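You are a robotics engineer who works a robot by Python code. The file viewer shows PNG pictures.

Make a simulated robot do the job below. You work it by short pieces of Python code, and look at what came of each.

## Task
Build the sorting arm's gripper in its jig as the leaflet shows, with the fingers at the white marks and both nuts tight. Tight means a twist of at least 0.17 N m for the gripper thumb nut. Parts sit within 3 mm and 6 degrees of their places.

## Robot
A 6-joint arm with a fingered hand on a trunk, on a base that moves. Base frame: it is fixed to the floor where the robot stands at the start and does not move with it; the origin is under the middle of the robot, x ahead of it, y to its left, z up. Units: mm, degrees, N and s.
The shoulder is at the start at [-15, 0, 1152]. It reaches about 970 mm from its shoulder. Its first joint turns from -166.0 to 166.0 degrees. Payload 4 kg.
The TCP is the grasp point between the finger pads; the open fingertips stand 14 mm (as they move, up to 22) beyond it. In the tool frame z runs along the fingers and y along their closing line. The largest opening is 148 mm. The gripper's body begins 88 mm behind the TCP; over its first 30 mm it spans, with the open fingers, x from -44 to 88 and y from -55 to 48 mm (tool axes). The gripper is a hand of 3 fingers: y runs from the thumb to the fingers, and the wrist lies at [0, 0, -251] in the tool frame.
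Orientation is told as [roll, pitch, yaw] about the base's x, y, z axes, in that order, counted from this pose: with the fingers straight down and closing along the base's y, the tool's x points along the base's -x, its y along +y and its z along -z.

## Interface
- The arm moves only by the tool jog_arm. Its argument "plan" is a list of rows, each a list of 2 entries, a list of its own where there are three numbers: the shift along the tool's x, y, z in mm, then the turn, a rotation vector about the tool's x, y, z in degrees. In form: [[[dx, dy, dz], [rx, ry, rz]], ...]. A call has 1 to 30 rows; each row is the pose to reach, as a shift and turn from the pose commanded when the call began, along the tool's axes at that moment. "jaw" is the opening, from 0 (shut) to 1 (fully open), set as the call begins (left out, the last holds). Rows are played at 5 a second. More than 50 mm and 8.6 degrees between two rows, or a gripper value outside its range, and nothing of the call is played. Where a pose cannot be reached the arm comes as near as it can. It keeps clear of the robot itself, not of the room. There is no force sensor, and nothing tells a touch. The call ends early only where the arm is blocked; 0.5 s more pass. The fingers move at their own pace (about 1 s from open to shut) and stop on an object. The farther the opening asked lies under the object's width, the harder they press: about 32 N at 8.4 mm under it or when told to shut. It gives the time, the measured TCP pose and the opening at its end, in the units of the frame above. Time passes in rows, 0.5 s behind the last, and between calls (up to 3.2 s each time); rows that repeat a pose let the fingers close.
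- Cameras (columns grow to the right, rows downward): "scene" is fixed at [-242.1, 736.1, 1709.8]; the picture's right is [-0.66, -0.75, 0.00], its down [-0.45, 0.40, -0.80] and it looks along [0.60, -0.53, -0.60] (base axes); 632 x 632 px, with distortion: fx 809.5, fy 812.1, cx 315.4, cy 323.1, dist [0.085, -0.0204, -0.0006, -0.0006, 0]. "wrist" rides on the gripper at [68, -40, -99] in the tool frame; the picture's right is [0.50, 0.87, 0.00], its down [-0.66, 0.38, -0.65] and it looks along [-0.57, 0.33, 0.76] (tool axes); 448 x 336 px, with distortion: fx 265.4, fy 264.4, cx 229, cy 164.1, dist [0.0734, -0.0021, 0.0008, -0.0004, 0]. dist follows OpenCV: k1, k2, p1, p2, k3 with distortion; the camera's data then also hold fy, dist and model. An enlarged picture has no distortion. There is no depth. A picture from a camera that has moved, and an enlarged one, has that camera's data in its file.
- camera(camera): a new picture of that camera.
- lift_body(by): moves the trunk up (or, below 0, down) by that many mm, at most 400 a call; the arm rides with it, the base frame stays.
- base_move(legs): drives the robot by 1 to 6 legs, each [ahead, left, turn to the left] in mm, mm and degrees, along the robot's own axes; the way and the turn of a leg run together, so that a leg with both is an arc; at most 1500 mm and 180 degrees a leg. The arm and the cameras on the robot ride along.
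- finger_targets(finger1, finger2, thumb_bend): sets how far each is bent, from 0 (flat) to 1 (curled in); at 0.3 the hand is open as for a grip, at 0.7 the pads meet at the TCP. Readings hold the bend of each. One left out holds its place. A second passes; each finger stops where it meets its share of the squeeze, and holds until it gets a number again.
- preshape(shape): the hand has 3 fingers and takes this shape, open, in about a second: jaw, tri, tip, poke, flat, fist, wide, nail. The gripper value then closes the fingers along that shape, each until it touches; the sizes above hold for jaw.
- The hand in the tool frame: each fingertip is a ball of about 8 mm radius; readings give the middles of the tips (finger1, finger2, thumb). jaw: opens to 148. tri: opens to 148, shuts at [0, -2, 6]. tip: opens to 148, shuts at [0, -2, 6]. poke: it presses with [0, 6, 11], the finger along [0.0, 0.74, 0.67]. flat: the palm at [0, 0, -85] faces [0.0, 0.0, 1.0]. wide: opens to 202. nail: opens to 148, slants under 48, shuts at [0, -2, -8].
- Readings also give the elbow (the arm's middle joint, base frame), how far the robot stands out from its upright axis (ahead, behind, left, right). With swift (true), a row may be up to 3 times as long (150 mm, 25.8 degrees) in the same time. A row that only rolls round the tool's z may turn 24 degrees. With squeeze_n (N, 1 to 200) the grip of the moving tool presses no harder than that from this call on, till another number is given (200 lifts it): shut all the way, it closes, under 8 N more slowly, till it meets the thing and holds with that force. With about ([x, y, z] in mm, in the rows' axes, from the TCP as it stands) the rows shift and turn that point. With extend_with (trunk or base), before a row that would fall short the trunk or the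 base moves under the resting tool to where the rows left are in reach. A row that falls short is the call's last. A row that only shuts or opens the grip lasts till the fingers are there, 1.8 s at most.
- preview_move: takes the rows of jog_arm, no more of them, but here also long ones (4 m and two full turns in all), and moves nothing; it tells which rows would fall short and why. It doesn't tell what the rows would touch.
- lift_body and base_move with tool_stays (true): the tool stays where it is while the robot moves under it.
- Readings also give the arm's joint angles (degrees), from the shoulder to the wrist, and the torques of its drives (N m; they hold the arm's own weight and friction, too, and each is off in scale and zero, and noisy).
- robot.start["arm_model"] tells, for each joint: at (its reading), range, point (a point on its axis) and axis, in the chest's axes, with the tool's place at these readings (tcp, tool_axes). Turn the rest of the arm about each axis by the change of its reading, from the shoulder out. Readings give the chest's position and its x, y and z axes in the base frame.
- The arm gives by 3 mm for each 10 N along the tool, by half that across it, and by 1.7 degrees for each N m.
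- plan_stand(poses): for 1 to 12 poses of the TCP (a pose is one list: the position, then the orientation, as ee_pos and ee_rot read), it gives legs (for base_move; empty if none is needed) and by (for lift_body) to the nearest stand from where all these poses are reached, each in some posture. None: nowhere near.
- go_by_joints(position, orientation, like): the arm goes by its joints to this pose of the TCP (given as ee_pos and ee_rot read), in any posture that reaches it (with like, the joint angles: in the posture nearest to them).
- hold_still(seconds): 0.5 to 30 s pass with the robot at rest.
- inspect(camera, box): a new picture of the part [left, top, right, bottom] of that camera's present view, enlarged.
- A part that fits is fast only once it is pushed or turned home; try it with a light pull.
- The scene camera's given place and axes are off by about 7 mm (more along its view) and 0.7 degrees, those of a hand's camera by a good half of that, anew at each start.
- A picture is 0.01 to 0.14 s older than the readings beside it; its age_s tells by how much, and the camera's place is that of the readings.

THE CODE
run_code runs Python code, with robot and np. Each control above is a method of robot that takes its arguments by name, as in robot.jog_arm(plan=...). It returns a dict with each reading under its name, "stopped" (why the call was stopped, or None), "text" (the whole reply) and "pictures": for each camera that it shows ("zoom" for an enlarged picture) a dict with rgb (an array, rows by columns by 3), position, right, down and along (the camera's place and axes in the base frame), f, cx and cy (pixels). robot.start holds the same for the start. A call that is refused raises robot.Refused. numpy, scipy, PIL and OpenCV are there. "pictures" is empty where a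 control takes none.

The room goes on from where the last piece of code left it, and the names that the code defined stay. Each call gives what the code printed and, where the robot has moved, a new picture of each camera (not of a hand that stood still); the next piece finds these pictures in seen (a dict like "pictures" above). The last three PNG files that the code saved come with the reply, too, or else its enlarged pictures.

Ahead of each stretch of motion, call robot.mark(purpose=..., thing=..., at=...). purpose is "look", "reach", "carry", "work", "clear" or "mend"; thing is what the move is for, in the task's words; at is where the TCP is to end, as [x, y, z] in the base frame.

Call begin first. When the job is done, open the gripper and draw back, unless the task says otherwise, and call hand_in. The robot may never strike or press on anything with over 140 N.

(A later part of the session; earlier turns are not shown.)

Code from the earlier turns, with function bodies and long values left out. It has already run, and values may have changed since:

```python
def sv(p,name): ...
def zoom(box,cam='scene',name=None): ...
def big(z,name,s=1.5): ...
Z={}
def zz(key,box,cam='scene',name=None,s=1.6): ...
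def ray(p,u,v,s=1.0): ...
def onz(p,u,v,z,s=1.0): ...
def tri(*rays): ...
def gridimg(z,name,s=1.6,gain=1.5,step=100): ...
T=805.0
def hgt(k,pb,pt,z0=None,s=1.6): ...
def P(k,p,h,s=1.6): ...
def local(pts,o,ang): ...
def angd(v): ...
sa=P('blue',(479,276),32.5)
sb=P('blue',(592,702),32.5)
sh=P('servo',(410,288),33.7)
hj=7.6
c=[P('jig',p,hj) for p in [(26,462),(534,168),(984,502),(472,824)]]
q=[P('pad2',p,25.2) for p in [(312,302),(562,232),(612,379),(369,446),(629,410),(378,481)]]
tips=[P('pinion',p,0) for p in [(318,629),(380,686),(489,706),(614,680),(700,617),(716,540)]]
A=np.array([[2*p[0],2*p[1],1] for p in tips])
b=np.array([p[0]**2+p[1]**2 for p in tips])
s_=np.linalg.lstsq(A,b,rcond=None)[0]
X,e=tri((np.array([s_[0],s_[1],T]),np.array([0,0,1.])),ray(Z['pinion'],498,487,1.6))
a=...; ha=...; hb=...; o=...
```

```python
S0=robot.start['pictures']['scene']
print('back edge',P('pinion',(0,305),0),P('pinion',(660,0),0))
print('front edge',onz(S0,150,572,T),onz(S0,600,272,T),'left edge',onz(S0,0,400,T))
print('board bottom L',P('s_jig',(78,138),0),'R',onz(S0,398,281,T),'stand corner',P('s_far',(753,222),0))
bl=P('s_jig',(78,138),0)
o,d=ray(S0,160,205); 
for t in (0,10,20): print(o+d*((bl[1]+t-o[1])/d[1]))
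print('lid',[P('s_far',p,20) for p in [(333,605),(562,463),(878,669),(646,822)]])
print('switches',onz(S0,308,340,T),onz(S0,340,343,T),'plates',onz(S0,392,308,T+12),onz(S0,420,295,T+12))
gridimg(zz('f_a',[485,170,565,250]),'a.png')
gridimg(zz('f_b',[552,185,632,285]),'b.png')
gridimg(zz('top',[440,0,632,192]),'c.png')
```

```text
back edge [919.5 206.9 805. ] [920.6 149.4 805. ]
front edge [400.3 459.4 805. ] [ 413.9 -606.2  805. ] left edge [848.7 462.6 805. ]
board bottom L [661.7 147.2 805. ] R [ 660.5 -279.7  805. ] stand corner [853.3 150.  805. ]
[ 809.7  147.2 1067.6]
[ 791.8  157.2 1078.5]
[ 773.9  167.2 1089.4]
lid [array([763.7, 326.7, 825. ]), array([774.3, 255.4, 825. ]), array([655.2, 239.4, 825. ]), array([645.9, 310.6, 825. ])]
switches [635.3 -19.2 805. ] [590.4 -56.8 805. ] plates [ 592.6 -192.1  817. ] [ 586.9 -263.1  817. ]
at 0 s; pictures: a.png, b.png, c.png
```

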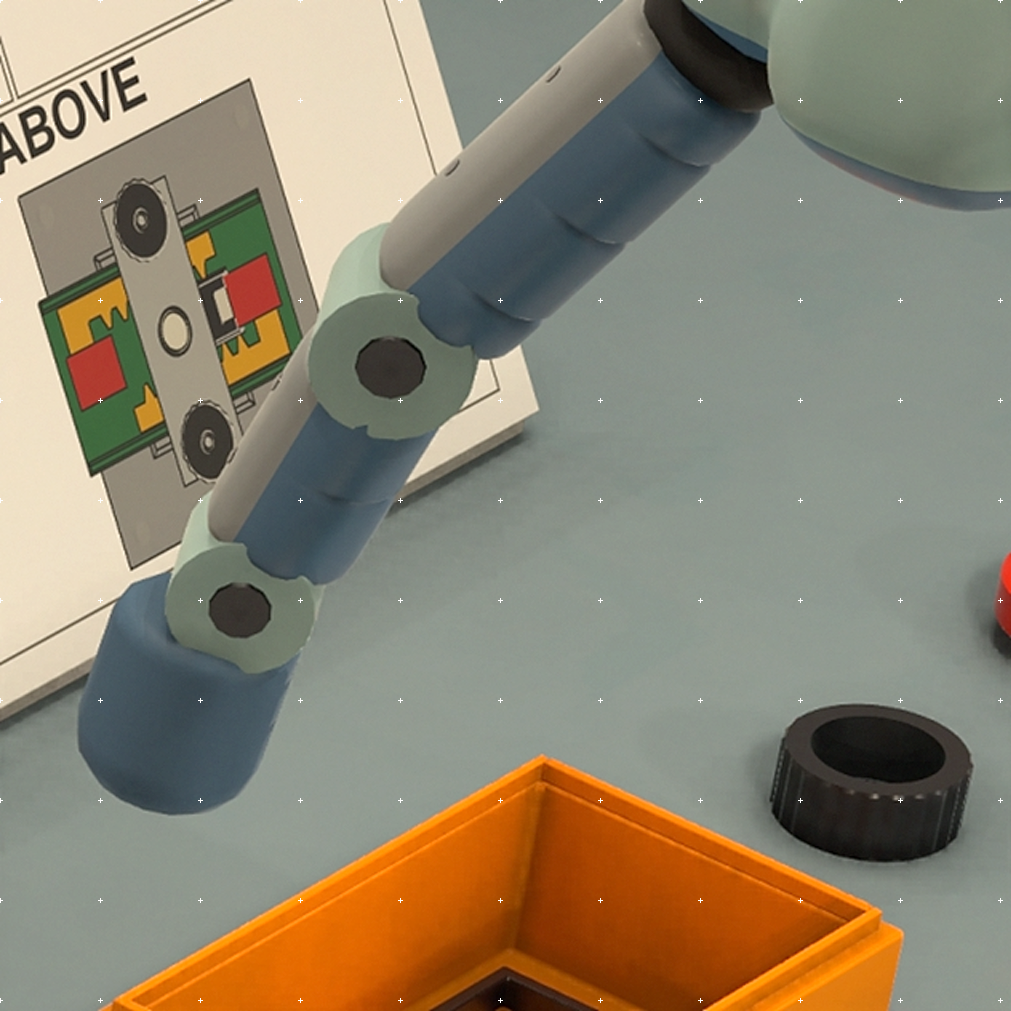

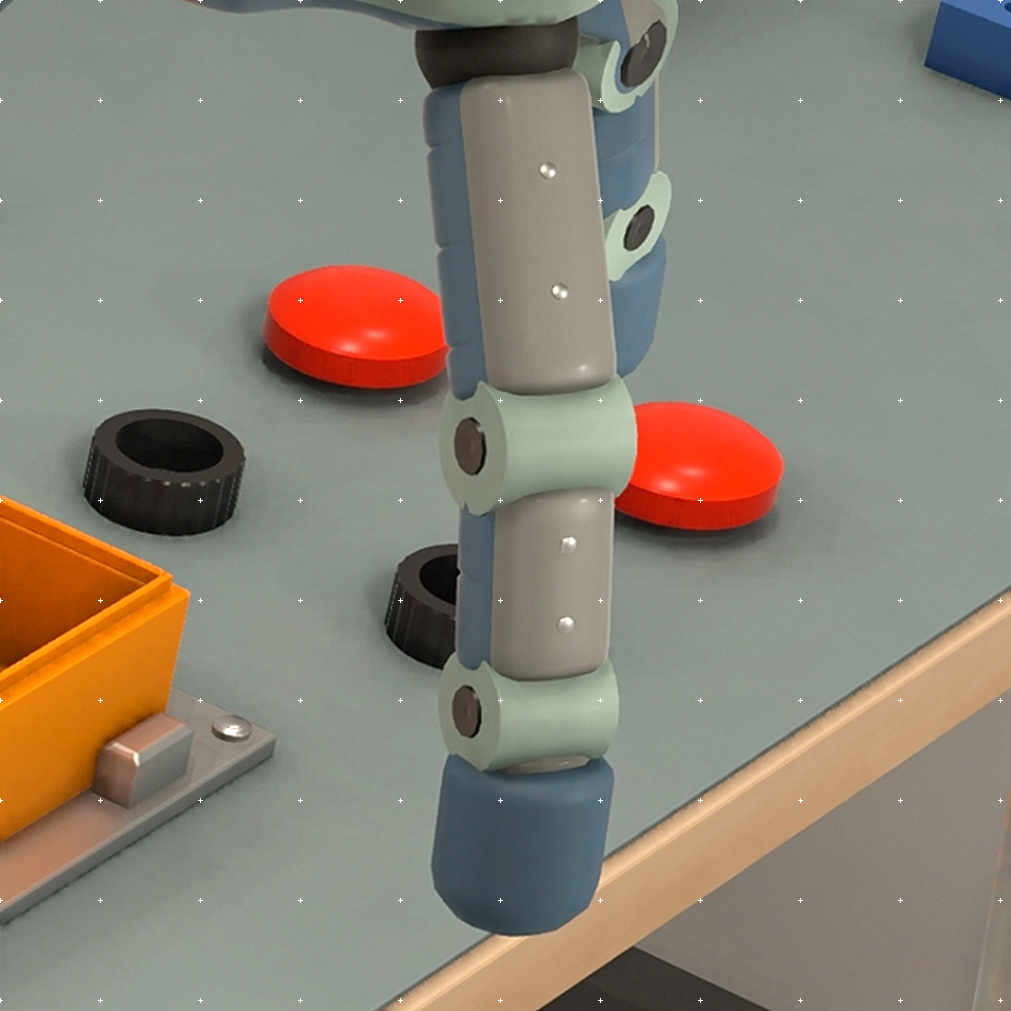

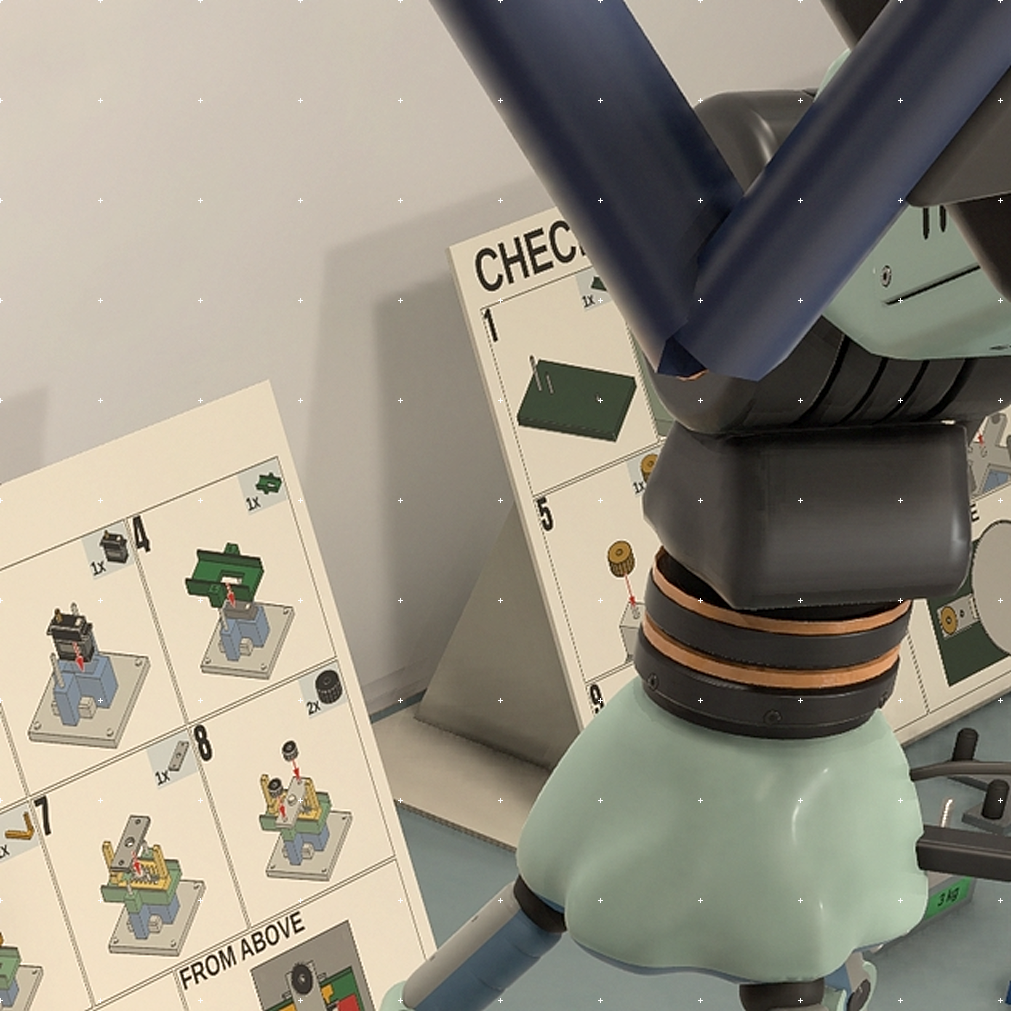

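```python
poses=[[568,384,835,0,0,0],[555,271,840,0,0,0],[501,-102,825,0,0,0],[865,196,830,0,0,0],[721,190,850,0,0,0],[501,-269,825,0,0,0],[457,13,822,0,0,0],[820,355,830,0,0,0],[468,410,830,0,0,0],[534,145,950,0,0,0],[534,145,850,0,0,0]]
for ps in (poses,[poses[3]],[poses[7]],[poses[4]],[poses[0]],[poses[8]]):
    try:
        r=robot.plan_stand(poses=ps); print(r['text'])
    except Exception as e: print('ref',e)
gridimg(zz('robot',[432,432,632,632]),'a.png')
gridimg(zz('robot2',[432,232,632,432]),'b.png')
```

```text
legs: [[225.0, 225.0, 0.0]]
by: 0.0
legs: [[300.0, 150.0, 0.0]]
by: 0.0
legs: [[300.0, 150.0, 0.0]]
by: 0.0
legs: [[225.0, 0.0, 0.0]]
by: 0.0
legs: [[75.0, 150.0, 0.0]]
by: 0.0
legs: [[75.0, 0.0, 0.0]]
by: 0.0
at 0 s; pictures: scene, wrist, a.png, b.png
```

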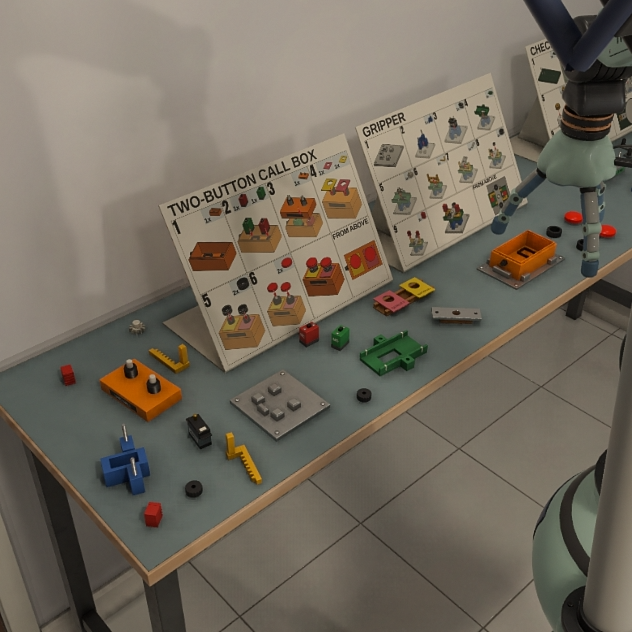

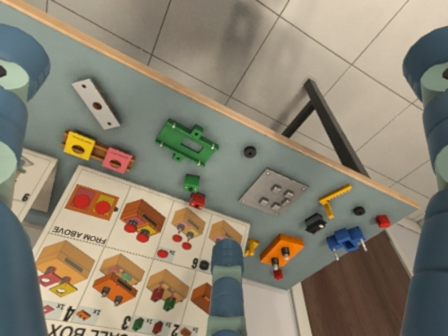

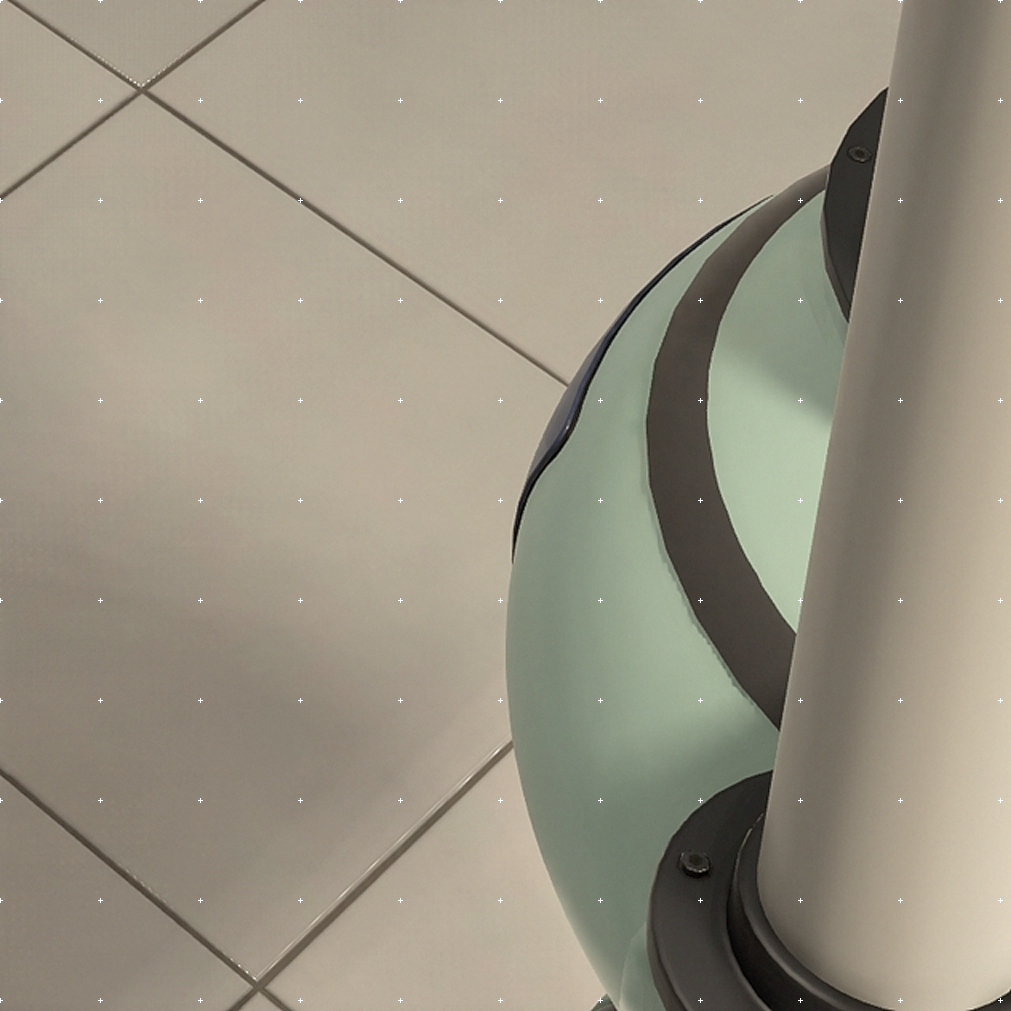

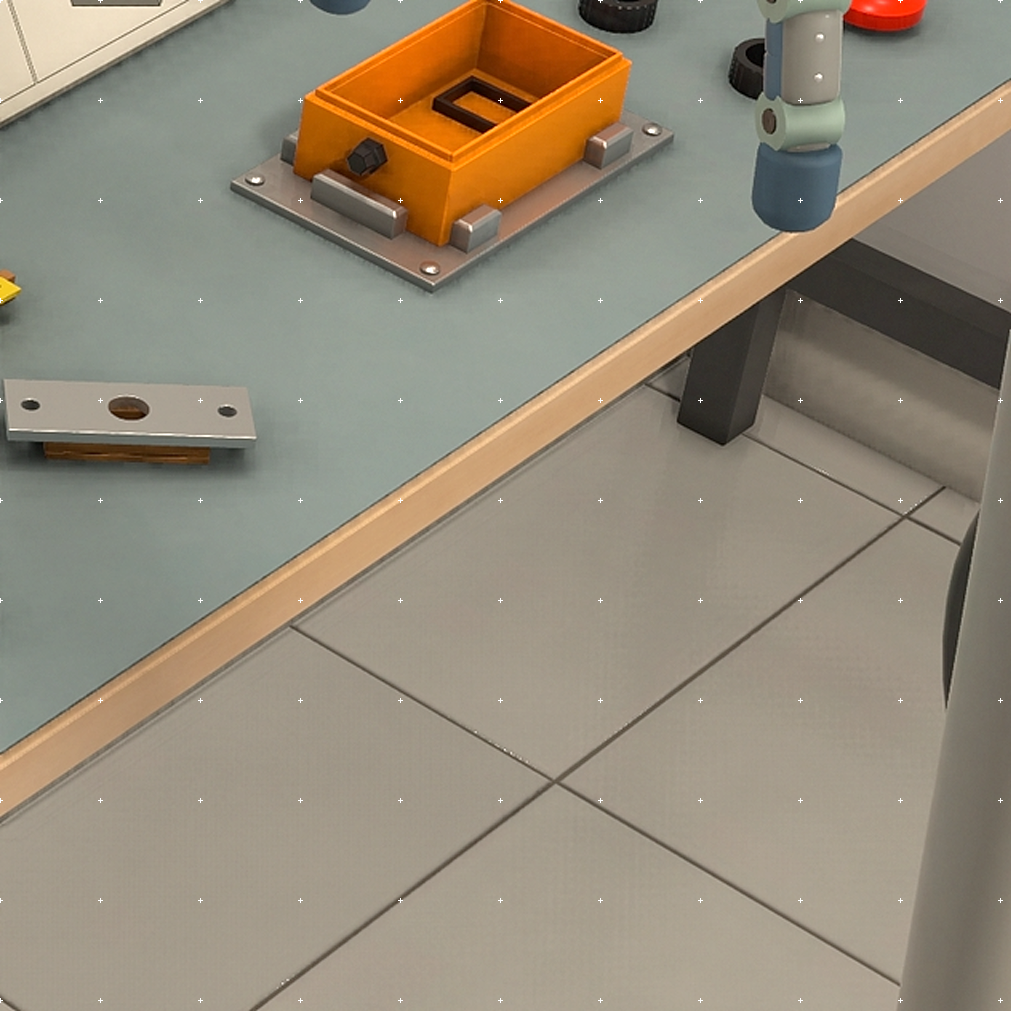

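```python
import time
src=r'''
import numpy as np, cv2
from PIL import Image
from scipy.spatial import ConvexHull
from scipy.spatial.transform import Rotation as Rot
from scipy.optimize import least_squares
def rv(v): return Rot.from_rotvec(np.radians(np.asarray(v,float))).as_matrix()
def Rz(a): return rv([0,0,a])
R0=np.diag([-1.,1,-1])
def rpy2R(r): return Rot.from_euler('xyz',r,degrees=True).as_matrix()@R0
def R2rpy(R): return Rot.from_matrix(R@R0).as_euler('xyz',degrees=True)
def poseR(p): return rv([p[4],p[5],0])@Rz(p[3])   # pose: x,y,z,yaw,tiltx,tilty
def R2pose(t,R):
    z=R[:,2]; ax=np.cross([0,0,1.],z); n=np.linalg.norm(ax); w=ax/n*np.degrees(np.arctan2(n,z[2])) if n>1e-9 else np.zeros(3)
    Q=rv(w).T@R
    return np.array([*t,np.degrees(np.arctan2(Q[1,0],Q[0,0])),w[0],w[1]])
class Model:
    def __init__(s): s.hulls=[]; s.P=[]; s.T=[]; s.cyl=[]
    def solid(s,V): s.hulls.append(ConvexHull(np.array(V,float)).equations if False else np.unique(np.round(ConvexHull(np.array(V,float)).equations,6),axis=0))
    def seg(s,a,b,step=1.5,m=0.8):
        a=np.array(a,float);b=np.array(b,float);L=np.linalg.norm(b-a)
        if L<2*m+0.1: m=L/3
        n=max(2,int((L-2*m)/step)+1)
        for t in np.linspace(m,L-m,n): s.P.append(a+(b-a)*t/L); s.T.append((b-a)/L)
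    def loop(s,pts,**k):
        for i in range(len(pts)): s.seg(pts[i],pts[(i+1)%len(pts)],**k)
    def prism(s,poly,z0,z1,top=True,bot=True,vert=True):
        if top: s.loop([(x,y,z1) for x,y in poly])
        if bot: s.loop([(x,y,z0) for x,y in poly])
        if vert:
            for x,y in poly: s.seg((x,y,z0),(x,y,z1))
    def box(s,x0,x1,y0,y1,z0,z1,edges=False,**k):
        s.solid([(x,y,z) for x in (x0,x1) for y in (y0,y1) for z in (z0,z1)])
        if edges: s.prism(rect(x0,x1,y0,y1),z0,z1,**k)
    def circle(s,x,y,z,r,step=0.8):
        n=max(16,int(2*np.pi*r/step))
        for a in np.arange(n)*2*np.pi/n:
            s.P.append(np.array([x+r*np.cos(a),y+r*np.sin(a),z])); s.T.append(np.array([-np.sin(a),np.cos(a),0]))
    def cylinder(s,x,y,r,z0,z1,sil=True):
        a=np.arange(16)*np.pi/8
        s.solid([(x+r*np.cos(t),y+r*np.sin(t),z) for t in a for z in (z0,z1)])
        if sil: s.cyl.append((x,y,r,z0,z1))
    def samples(s,camloc):
        P=list(s.P);T=list(s.T)
        for x,y,r,z0,z1 in s.cyl:
            d=camloc[:2]-[x,y]; D=np.linalg.norm(d)
            if D<r*1.5: continue
            a0=np.arctan2(d[1],d[0]); da=np.arccos(r/D)
            for a in (a0+da,a0-da):
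                for z in np.arange(z0+0.7,z1-0.5,1.0):
                    P.append(np.array([x+r*np.cos(a),y+r*np.sin(a),z])); T.append(np.array([0,0,1.]))
        return np.array(P),np.array(T)
def rect(x0,x1,y0,y1): return [(x0,y0),(x1,y0),(x1,y1),(x0,y1)]
def hits(eq,o,P,shr=0.2):
    D=P-o; n=eq[:,:3]; c=eq[:,3]+shr
    num=-(n@o+c); den=D@n.T
    with np.errstate(divide='ignore',invalid='ignore'): t=num/den
    tin=np.where(den<0,t,-np.inf).max(1); tout=np.where(den>0,t,np.inf).min(1)
    return (tin<tout)&(tin<1)&(tout>0)
def seg_dist(o,P,a,b):
    # distance between camera->P segments and segment a-b (sampled)
    D=P-o; L2=(D*D).sum(1); best=np.full(len(P),1e9)
    for t in np.linspace(0,1,12):
        c=a+(b-a)*t; s=np.clip((D@(c-o))/L2,0,1); best=np.minimum(best,np.linalg.norm(o+D*s[:,None]-c,axis=1))
    return best
CAL={'scene':np.zeros(6),'wrist':np.zeros(6)}
def campose(v,cal=None,dn=None):
    c=(CAL if cal is None else cal)[v['cam']]
    R=np.array([v['right'],v['down'],v['along']],float).T
    U,_,Vt=np.linalg.svd(R); R=U@Vt
    p=np.array(v['position'],float)+R@c[:3]; R=R@rv(c[3:])
    if dn is None: dn=v.get('dn')
    if dn is not None:
        Q=rv(dn[3:]); p=v['tcp']+Q@(p-v['tcp'])+dn[:3]; R=Q@R
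    return p,R
def proj(v,X,cp=None):
    p,R=cp if cp is not None else campose(v)
    Y=(np.atleast_2d(X)-p)@R; x=Y[:,0]/Y[:,2]; y=Y[:,1]/Y[:,2]
    if v.get('dist') is not None:
        k1,k2,p1,p2,k3=v['dist']; r2=x*x+y*y; g=1+k1*r2+k2*r2*r2
        x,y=x*g+2*p1*x*y+p2*(r2+2*x*x), y*g+p1*(r2+2*y*y)+2*p2*x*y
    return np.stack([v['cx']+v['f']*x,v['cy']+v.get('fy',v['f'])*y],1),Y[:,2]
def vray(v,u,w,s=1.0):
    p,R=campose(v); u=(u+.5)/s-.5; w=(w+.5)/s-.5
    if v.get('dist') is not None:
        K=np.array([[v['f'],0,v['cx']],[0,v.get('fy',v['f']),v['cy']],[0,0,1]])
        x,y=cv2.undistortPoints(np.array([[[u,w]]],float),K,np.array(v['dist'],float))[0,0]
    else: x=(u-v['cx'])/v['f']; y=(w-v['cy'])/v['f']
    d=R@[x,y,1]; return p,d/np.linalg.norm(d)
def visible(v,name,world,MOD,cp=None):
    cp=cp or campose(v); o=cp[0]
    m=MOD[name]; p=world[name]; R=poseR(p)
    P,T=m.samples(R.T@(o-p[:3])); W=P@R.T+p[:3]
    uv,dep=proj(v,W,cp); H,Wd=v['rgb'].shape[:2]
    ok=(dep>20)&(uv[:,0]>4)&(uv[:,0]<Wd-5)&(uv[:,1]>4)&(uv[:,1]<H-5)
    P,T,W=P[ok],T[ok],W[ok]
    if len(P)==0: return P,T
    ok=np.ones(len(P),bool)
    for n2,p2 in world.items():
        if n2 not in MOD or np.linalg.norm(p2[:3]-p[:3])>160: continue
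        R2=poseR(p2); o2=R2.T@(o-p2[:3]); W2=(W-p2[:3])@R2
        for eq in MOD[n2].hulls: ok&=~hits(eq,o2,W2,0.2 if n2==name else 0.0 if False else 0.2)
    for a,b,r in v.get('caps',[]): ok&=seg_dist(o,W,a,b)>r
    return P[ok],T[ok]
def prep(v):
    if 'lab' not in v:
        im=(v['rgb'].astype(np.float32)/255)**0.8*255
        v['lab']=cv2.GaussianBlur(im,(0,0),0.9)
    return v['lab']
def search(v,name,world,MOD,wmm,minc=3.0):
    cp=campose(v); P,T=visible(v,name,world,MOD,cp)
    if len(P)==0: return None
    p=world[name]; R=poseR(p); W=P@R.T+p[:3]
    uv,dep=proj(v,W,cp); uv2,_=proj(v,W+0.2*T@R.T,cp)
    t=uv2-uv; tl=np.linalg.norm(t,axis=1); sc=dep/v['f']
    good=tl*sc/0.2>0.25
    t/=tl[:,None]+1e-9; n=np.stack([-t[:,1],t[:,0]],1)
    w=int(np.clip(np.ceil(wmm/np.median(sc)),3,60)); k=np.arange(-w-1,w+1.01,0.5)
    im=prep(v); prof=0
    for q in (-2,-1,0,1,2):
        xy=(uv+q*t)[:,None,:]+k[None,:,None]*n[:,None,:]
        prof=prof+cv2.remap(im,xy[...,0].astype(np.float32),xy[...,1].astype(np.float32),cv2.INTER_LINEAR,borderMode=cv2.BORDER_REPLICATE)/5
    g=np.linalg.norm(prof[:,2:]-prof[:,:-2],axis=2); kk=k[1:-1]
    pk=np.zeros_like(g,bool); pk[:,1:-1]=(g[:,1:-1]>=g[:,2:])&(g[:,1:-1]>g[:,:-2])
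    s=np.where(pk,np.minimum(g,25)**0.7*np.exp(-0.5*(kk/(0.7*w))**2),0); i=s.argmax(1); r=np.arange(len(P))
    i=np.clip(i,1,g.shape[1]-2); a,b,c=g[r,i-1],g[r,i],g[r,i+1]
    off=kk[i]+0.5*np.clip(0.5*(a-c)/(a-2*b+c-1e-9),-1,1)
    good&=(s.max(1)>0)&(b>minc)
    if good.sum()==0: return None
    return dict(v=v,name=name,P=P[good],n=n[good],m=(uv+off[:,None]*n)[good],sc=sc[good],w=np.minimum(b[good]/10,1)**0.5)
def resid(ob,pose,cp):
    uv,_=proj(ob['v'],ob['P']@poseR(pose).T+pose[:3],cp)
    return ((uv-ob['m'])*ob['n']).sum(1)*ob['sc']
def rob(r,c): return np.sign(r)*c*np.sqrt(np.log1p((r/c)**2))
def fit(name,views,world,MOD,free=(0,1,3),ws=(3,2,1.2,0.8,0.6),prior=None,verbose=True):
    free=list(free); p0=world[name].copy()
    for w in ws:
        obs=[o for o in (search(v,name,world,MOD,w) for v in views) if o]
        if not obs: print('no obs',name); return
        cps=[campose(o['v']) for o in obs]; pc=world[name].copy()
        def f(x):
            p=pc.copy(); p[free]=x
            r=[rob(resid(o,p,c),max(0.2,w/4))*o['w'] for o,c in zip(obs,cps)]
            if prior is not None: r.append((x-p0[free])/np.asarray(prior)[free]*0.5)
            return np.concatenate(r)
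        s=least_squares(f,pc[free],method='lm' if len(f(pc[free]))>len(free) else 'trf'); pc[free]=s.x; world[name]=pc
    r=np.concatenate([resid(o,pc,c) for o,c in zip(obs,cps)])
    if verbose: print(name,np.round(pc,2).tolist(),'n',len(r),'mad',round(float(np.median(abs(r))),3))
    return pc
def overlay(v,world,MOD,s=1.6,names=None,gain=1.4):
    im=cv2.resize(v['rgb'],None,fx=s,fy=s,interpolation=cv2.INTER_CUBIC)
    im=np.ascontiguousarray((255*np.clip(im.astype(float)/255*gain,0,1)**0.85).astype(np.uint8))
    for n in (names if names is not None else world):
        if n not in MOD: continue
        P,T=visible(v,n,world,MOD)
        if len(P)==0: continue
        p=world[n]; uv,_=proj(v,P@poseR(p).T+p[:3])
        for u in uv: cv2.circle(im,tuple(int(round(((x+.5)*s-.5)*4)) for x in u),5,(255,0,255) if not n.startswith('pad') else (0,255,255),-1,cv2.LINE_AA,2)
    return im
def sheet(ims,name,cols=2):
    h=max(i.shape[0] for i in ims); w=max(i.shape[1] for i in ims); rows=(len(ims)+cols-1)//cols
    o=np.zeros((h*rows,w*min(cols,len(ims)),3),np.uint8)
    for k,i in enumerate(ims): o[k//cols*h:k//cols*h+i.shape[0],k%cols*w:k%cols*w+i.shape[1]]=i
    Image.fromarray(o).save(name)
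'''
open('tk.py','w').write(src); exec(src)
def mk_models():
    M={}
    m=Model(); H=29.2; HA=32.5; a=8.9; b=15.7; L0,L1=-22,41.3; E=44.7
    m.box(L0,-10.8,-b,b,0,H); m.box(30.2,L1,-b,b,0,H); m.box(L0,L1,10.5,b,0,H); m.box(L0,L1,-b,-10.5,0,H); m.box(L0,L1,-b,b,0,4.7)
    m.prism(rect(L0,L1,-b,b),0,H); m.loop([(x,y,H) for x,y in rect(-10.8,30.2,-10.5,10.5)])
    for s in (1,-1):
        m.box(-a,a,min(s*b,s*E),max(s*b,s*E),0,HA); m.loop([(x,y,HA) for x,y in rect(-a,a,s*b,s*E)])
        for x in (-a,a): m.seg((x,s*E,0),(x,s*E,HA)); m.seg((x,s*b,0),(x,s*E,0))
        m.seg((-a,s*E,0),(a,s*E,0)); m.cylinder(0,36*s,3,HA,62.3); m.circle(0,36*s,63.3,2.0); m.circle(0,36*s,HA,3.0)
    M['blue']=m
    m=Model(); m.box(-10,30,-10,10,0,33.2,True,top=False); m.loop([(x,y,33.5) for x,y in rect(-9.7,29.7,-9.7,9.7)]); m.box(-16.7,36.7,-9.3,9.3,24.5,26.5)
    m.loop([(x,y,34.2) for x,y in rect(21.5,27.5,-5,5)],step=0.7); m.cylinder(0,0,3,34,42.5); m.circle(0,0,43.5,2.0)
    for x0,x1 in ((30,36.7),(-10,-16.7)):
        m.seg((x1,-9.3,26.5),(x1,9.3,26.5)); m.seg((x0,-9.3,26.5),(x1,-9.3,26.5)); m.seg((x0,9.3,26.5),(x1,9.3,26.5))
    M['servo']=m
    m=Model(); L=54.7; F=6.5; H=16.8; wi=24; wo=27.9
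    m.box(-L,-10.5,-wo,wo,0,F); m.box(30.6,L,-wo,wo,0,F); m.box(-L,L,10.5,wo,0,F); m.box(-L,L,-wo,-10.5,0,F)
    m.prism(rect(-10.5,30.6,-10.5,10.5),0,F,vert=False); m.loop([(x,y,0) for x,y in rect(-L,L,-wo,wo)])
    for s in (1,-1):
        m.box(-L,L,min(s*wi,s*wo),max(s*wi,s*wo),0,H-0.4); m.box(-a,a,min(s*wo,s*E),max(s*wo,s*E),0,H)
        m.seg((s*L,-wi,F),(s*L,wi,F)); m.seg((-L,s*wi,F),(L,s*wi,F)); m.seg((-L,s*wo,H),(-a,s*wo,H)); m.seg((a,s*wo,H),(L,s*wo,H)); m.seg((-L,s*(wi+.3),H-.3),(L,s*(wi+.3),H-.3))
        for x in (-L,L): m.seg((x,s*wo,0),(x,s*wo,H)); m.seg((x,s*wi,F),(x,s*wi,H))
        for x in (-a,a): m.seg((x,s*E,0),(x,s*E,H)); m.seg((x,s*wo,0),(x,s*E,0)); m.seg((x,s*wo,H),(x,s*E,H))
        for z in (0,H): m.seg((-a,s*E,z),(a,s*E,z))
        m.circle(0,36*s,H,3.5)
    M['green']=m
    m=Model(); H=9.6   # origin under the post's middle, x along the rack, back at y=23.5
    m.box(-6,70,15.4,23.5,0,H); m.box(-6,6,-6.8,23.5,0,H); m.box(-5,5,-5,5,H,45.3)
    m.prism([(-6,-6.8),(6,-6.8),(6,15.4),(11.8,15.4)]+sum([[(14.5+7.854*k-0.6,10.4),(14.5+7.854*k+0.6,10.4),(14.5+7.854*k+2.6,15.4),(14.5+7.854*(k+1)-2.6,15.4)] for k in range(7)],[])+[(70,15.4),(70,23.5),(-6,23.5)],0,H,vert=False)
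    for x,y in [(-6,-6.8),(6,-6.8),(70,15.4),(70,23.5),(-6,23.5)]: m.seg((x,y,0),(x,y,H))
    for k in range(7):
        x=14.5+7.854*k; m.solid([(x+dx,y,z) for dx,y in ((-2.6,15.6),(2.6,15.6),(-.6,10.4),(.6,10.4)) for z in (0,H)])
    m.prism(rect(-5,5,-5,5),H,44.5,top=False); m.loop([(x,y,45.3) for x,y in rect(-4.5,4.5,-4.5,4.5)],step=1)
    M['rack1']=M['rack2']=m
    m=Model(); m.box(-8.3,12.1,-8.3,8.3,0,25.2); m.box(12,13.5,-8.3,8.3,0.2,25)
    for z in (0,25.2):
        m.seg((-8.3,-8.3,z),(-8.3,8.3,z),step=1)
        for s in (1,-1): m.seg((-8.3,8.3*s,z),(12.1,8.3*s,z),step=1)
    m.seg((8.4,-8.3,25.2),(8.4,8.3,25.2)); m.seg((12.1,-8.3,25.2),(12.1,8.3,25.2))
    for s in (1,-1): m.seg((-8.3,8.3*s,0),(-8.3,8.3*s,25.2),step=1)
    M['pad1']=M['pad2']=m
    m=Model(); m.cylinder(0,0,11.9,0,11,sil=False); m.cyl.append((0,0,12.2,0.5,10.5)); m.circle(0,0,11,11.95); m.circle(0,0,0,11.95); m.circle(0,0,11,3.27,0.4)
    M['nut1']=M['nut2']=m
    m=Model(); m.box(-15.7,15.7,-44.7,44.7,0,4.9,True); m.circle(0,0,4.9,7.65); m.circle(0,36,4.9,3.5); m.circle(0,-36,4.9,3.5)
    M['bar']=m
    m=Model(); m.cylinder(0,0,7,9,17.8); m.cylinder(0,0,9.4,0,9,sil=False); m.circle(0,0,9,7); m.circle(0,0,18.3,6.6)
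    for k in range(10):
        Q=Rz(36*k); pl=[(9.3,-1.7),(12.3,-1.7),(14.7,-0.7),(14.7,0.7),(12.3,1.7),(9.3,1.7)]
        m.solid([Q@[x,y,z] for x,y in pl for z in (0,8.2)])
        for i in range(5): m.seg(Q@[*pl[i],0],Q@[*pl[i+1],0],step=0.7,m=0.3)
        for s in (1,-1):
            m.seg(Q@[14.7,0.7*s,0],Q@[14.7,0.7*s,7.5],step=1); m.seg(Q@[9.6,1.7*s,8.3],Q@[12.3,1.7*s,8.3],step=.7,m=.3); m.seg(Q@[12.3,1.7*s,8.3],Q@[14.5,.7*s,8.0],step=.7,m=.3)
    M['pinion']=m
    m=Model()  # origin: holder's middle on the jig's top; x toward the long end
    m.box(-42.3,72.3,-59.5,59.5,-7.6,0,True)
    for x0,x1,y0,y1 in [(sx*9.4,sx*25.2,sy*16.7,sy*32.4) for sx in (1,-1) for sy in (1,-1)]+[(-23,-32,-10,10)]:
        x0,x1=sorted((x0,x1)); y0,y1=sorted((y0,y1))
        m.box(x0,x1,y0,y1,0,10.5,True,top=False); m.solid([(x,y,10) for x,y in rect(x0,x1,y0,y1)]+[(x,y,13) for x,y in rect(x0+2.2,x1-2.2,y0+2.2,y1-2.2)])
    M['jig']=m
    return M
MOD=mk_models()
for k,v in Z.items(): v['cam']='wrist' if k.startswith('w0') else 'scene'
def pz(x,y,yaw,z=T): return np.array([x,y,z,yaw,0,0.])
W={'blue':pz(567.8,384.1,69.2),'servo':pz(569,269.4,172.3),'green':pz(500.9,-102.3,85.25),'jig':pz(534.3,145,-89,T+7.6),
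 'rack1':pz(*(np.array([494.8,232.5,0])+Rz(162.5)@[6,-23.5,0])[:2],162.5),'rack2':pz(*(np.array([713.3,213.3,0])+Rz(3.7)@[6,-23.5,0])[:2],3.7),
 'pad1':pz(*(np.array([461.6,418.4,0])+Rz(-50.9)@[8.3,0,0])[:2],-50.9),'pad2':pz(*(np.array([828.4,353.2,0])+Rz(164.4)@[8.3,0,0])[:2],164.4),
 'nut1':pz(456.7,13.1,0),'nut2':pz(475.3,338.9,0),'bar':pz(500.4,-267.9,-44.5,T+10),'pinion':pz(864.6,196.2,-3)}
for n in W: fit(n,[Z[n]],W,MOD,free=(0,1,3) if 'nut' not in n else (0,1),ws=(1.5,1,0.6))
sheet([overlay(Z[n],W,MOD,1.0) for n in ['blue','servo','green','jig']],'a.png')
sheet([overlay(Z[n],W,MOD,1.0) for n in ['rack1','pinion','pad1','bar']],'b.png')
```

```text
blue [566.99, 384.39, 805.0, 69.12, 0.0, 0.0] n 675 mad 0.112
servo [567.26, 269.95, 805.0, 171.59, 0.0, 0.0] n 267 mad 0.1
green [500.54, -102.01, 805.0, 85.44, 0.0, 0.0] n 820 mad 0.142
jig [533.78, 144.67, 812.6, -88.76, 0.0, 0.0] n 531 mad 0.27
rack1 [496.26, 256.74, 805.0, 162.4, 0.0, 0.0] n 353 mad 0.063
rack2 [720.82, 190.51, 805.0, 3.34, 0.0, 0.0] n 360 mad 0.107
pad1 [466.76, 412.05, 805.0, -50.99, 0.0, 0.0] n 157 mad 0.072
pad2 [820.63, 355.5, 805.0, 164.87, 0.0, 0.0] n 122 mad 0.051
nut1 [456.73, 13.06, 805.0, 0.0, 0.0, 0.0] n 206 mad 0.057
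nut2 [475.24, 338.9, 805.0, 0.0, 0.0, 0.0] n 208 mad 0.049
bar [500.51, -267.87, 815.0, -44.61, 0.0, 0.0] n 359 mad 0.084
pinion [864.45, 196.38, 805.0, -2.39, 0.0, 0.0] n 332 mad 0.154
at 0 s; pictures: a.png, b.png
```

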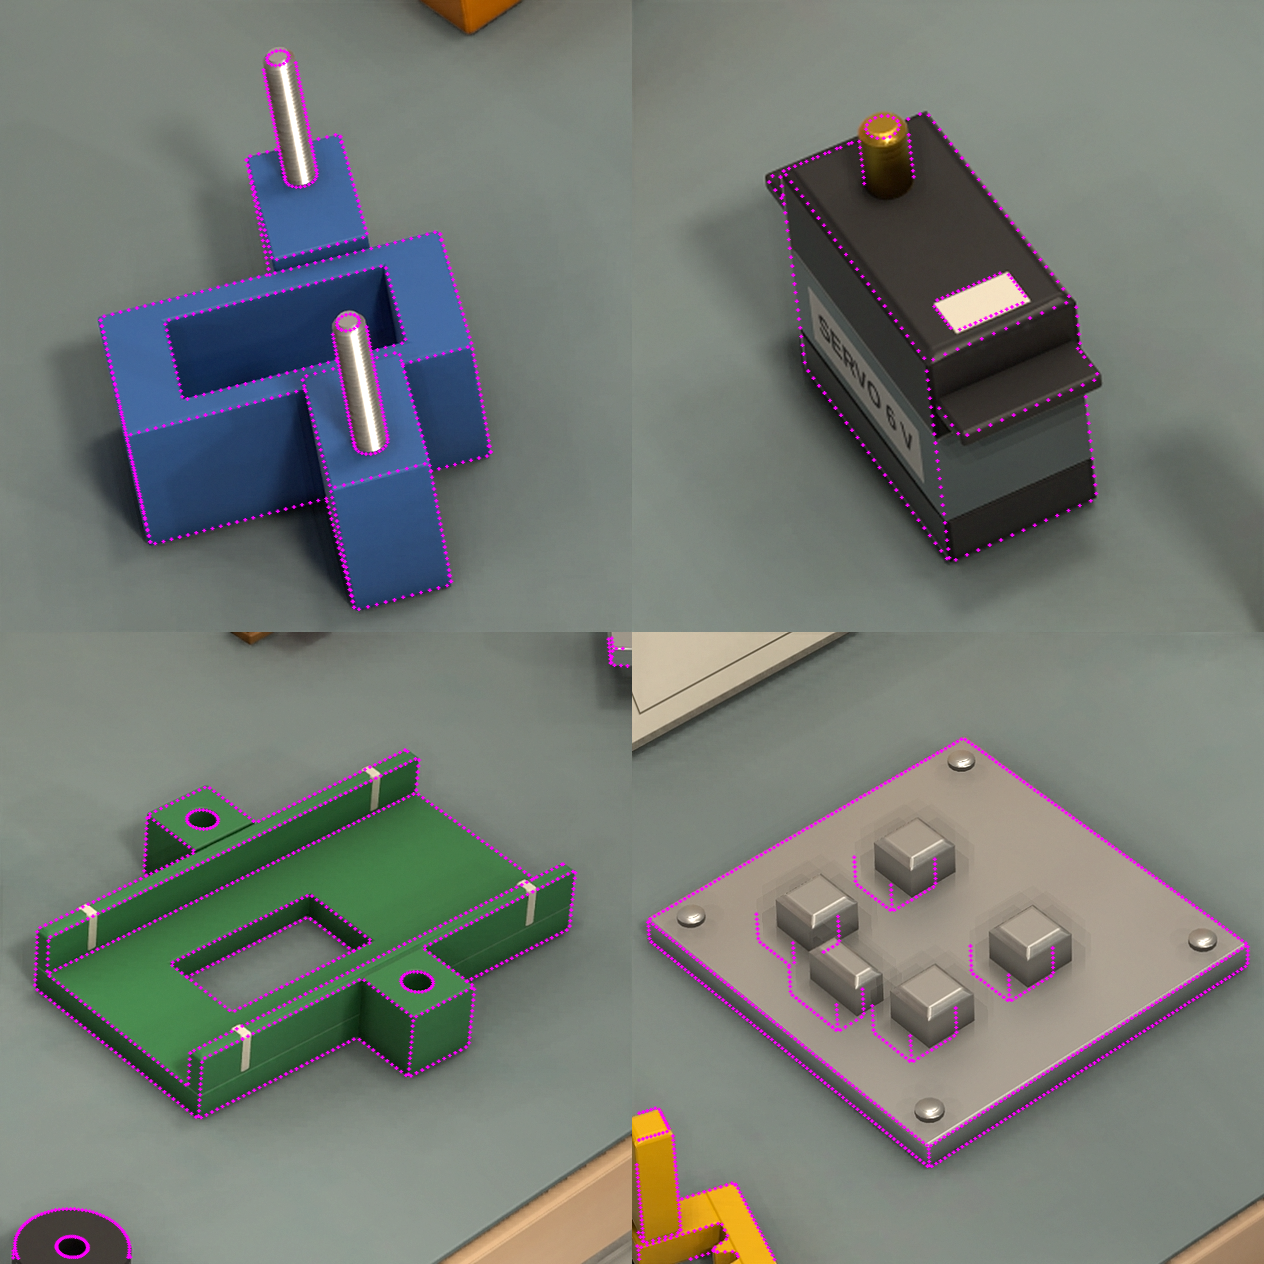

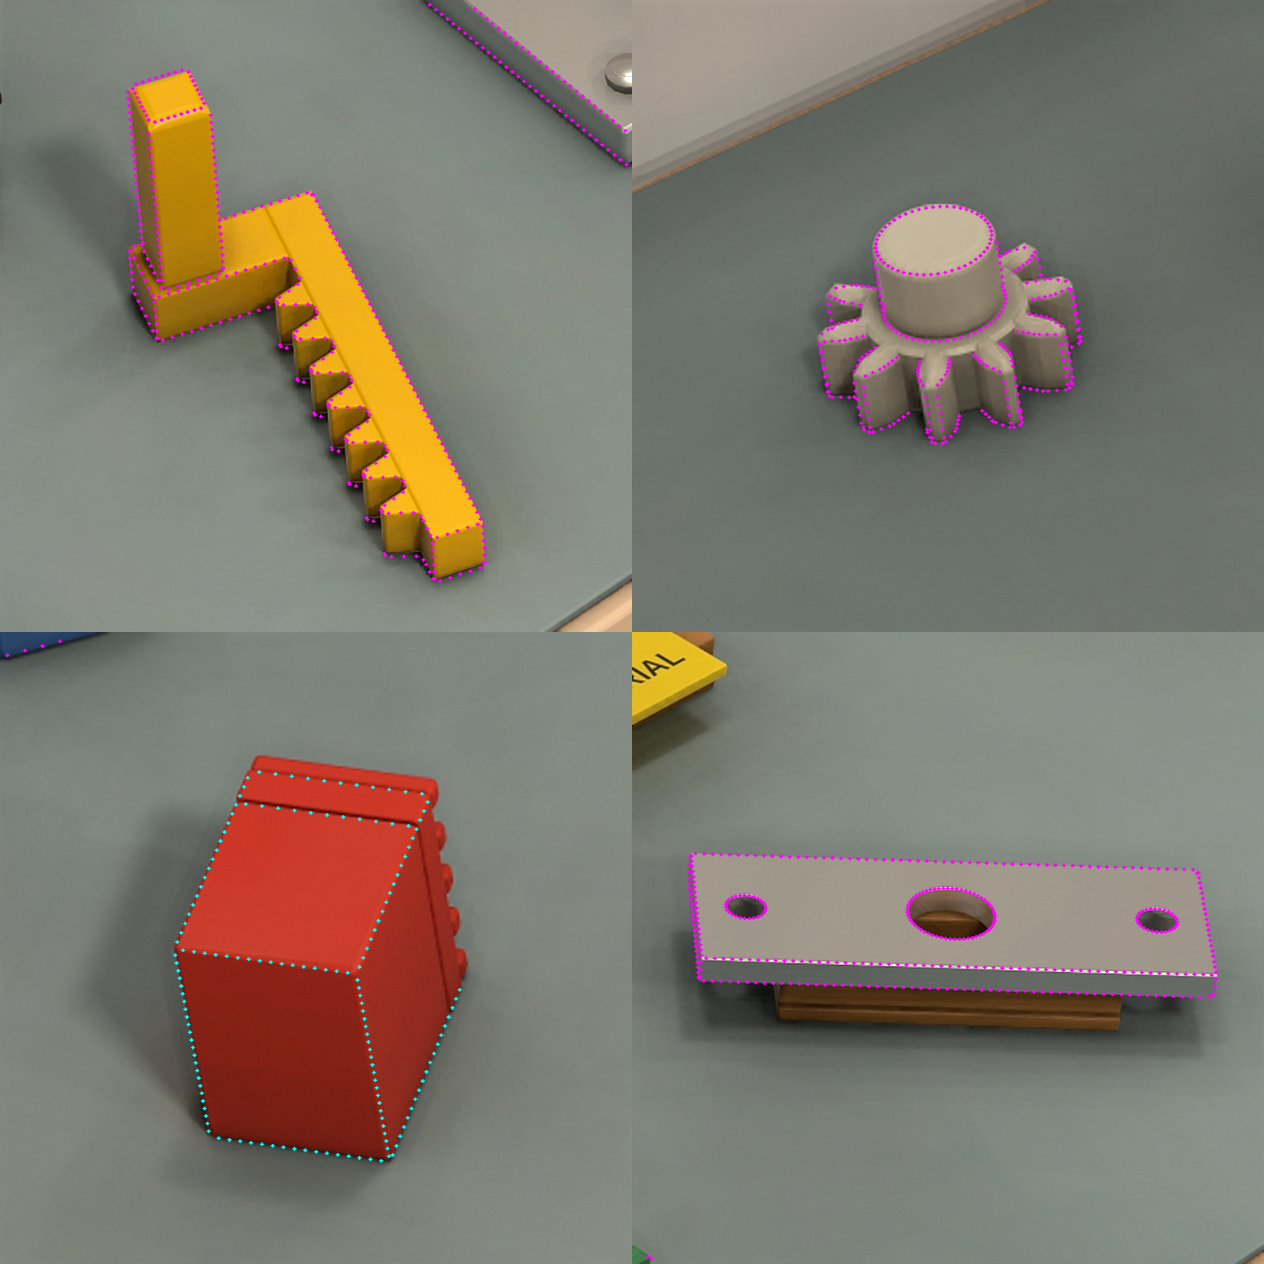

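```python
def jig_model():
    m=Model(); m.box(-50,65,-59.4,59.4,-7.6,0,True)
    for x0,x1,y0,y1 in [(sx*9.3,sx*25.0,sy*16.9,sy*32.4) for sx in (1,-1) for sy in (1,-1)]+[(-22.4,-31.8,-9.9,9.9)]:
        x0,x1=sorted((x0,x1)); y0,y1=sorted((y0,y1))
        m.box(x0,x1,y0,y1,0,10.5,True,top=False); m.solid([(x,y,10) for x,y in rect(x0,x1,y0,y1)]+[(x,y,13) for x,y in rect(x0+2.2,x1-2.2,y0+2.2,y1-2.2)])
    return m
MOD['jig']=jig_model(); W['jig']=pz(534.5,137.1,-88.8,T+7.6)
fit('jig',[Z['jig']],W,MOD,ws=(1.5,1,0.6))
LAST=robot.start
def tcp_of(r): return np.array(r['ee_pos'],float), rpy2R(r['ee_rot'])
def wrist_nominal(r):
    p,R=tcp_of(r); w=robot.start['pictures']['wrist']; p0,Rr=tcp_of(robot.start)
    v={k:w[k] for k in ('f','fy','cx','cy','dist')}; v['cam']='wrist'
    v['position']=p+R@(Rr.T@(w['position']-p0))
    for k in ('right','down','along'): v[k]=R@(Rr.T@w[k])
    return v
SC=dict(robot.start['pictures']['scene']); SC['cam']='scene'
def shot(cam,X,half,grp=None,minw=None):
    # enlarged picture around the 3D point X, half = half size in mm
    v=SC if cam=='scene' else wrist_nominal(LAST)
    uv,d=proj(v,np.array(X,float)); u,w=uv[0]; Wd,H=(632,632) if cam=='scene' else (448,336)
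    hh=max(half*v['f']/d[0],(minw or (80 if cam=='scene' else 56))/2); hw=hh*Wd/H
    if hh>H/2: hh=H/2; hw=Wd/2
    u=np.clip(u,hw,Wd-hw); w=np.clip(w,hh,H-hh)
    z=robot.inspect(camera=cam,box=[int(max(0,u-hw)),int(max(0,w-hh)),int(min(Wd,u+hw)),int(min(H,w+hh))])['pictures']['zoom']
    z['cam']=cam; z['grp']=grp; z['tcp']=np.array(LAST['ee_pos'],float); z['Rt']=rpy2R(LAST['ee_rot']); return z
V0={}
for n in ['blue','servo','green','jig','rack1','pad1','nut1','nut2','bar','pad2']:
    V0[n]=shot('wrist',W[n][:3]+[0,0,10],65 if n in('green','jig') else 50,'g0')
sheet([overlay(V0[n],W,MOD,1.2) for n in V0],'a.png',3)
sheet([overlay(Z['jig'],W,MOD,1.5)],'b.png')
```

```text
jig [534.6, 137.24, 812.6, -89.16, 0.0, 0.0] n 647 mad 0.147
at 0 s; pictures: a.png, b.png
```

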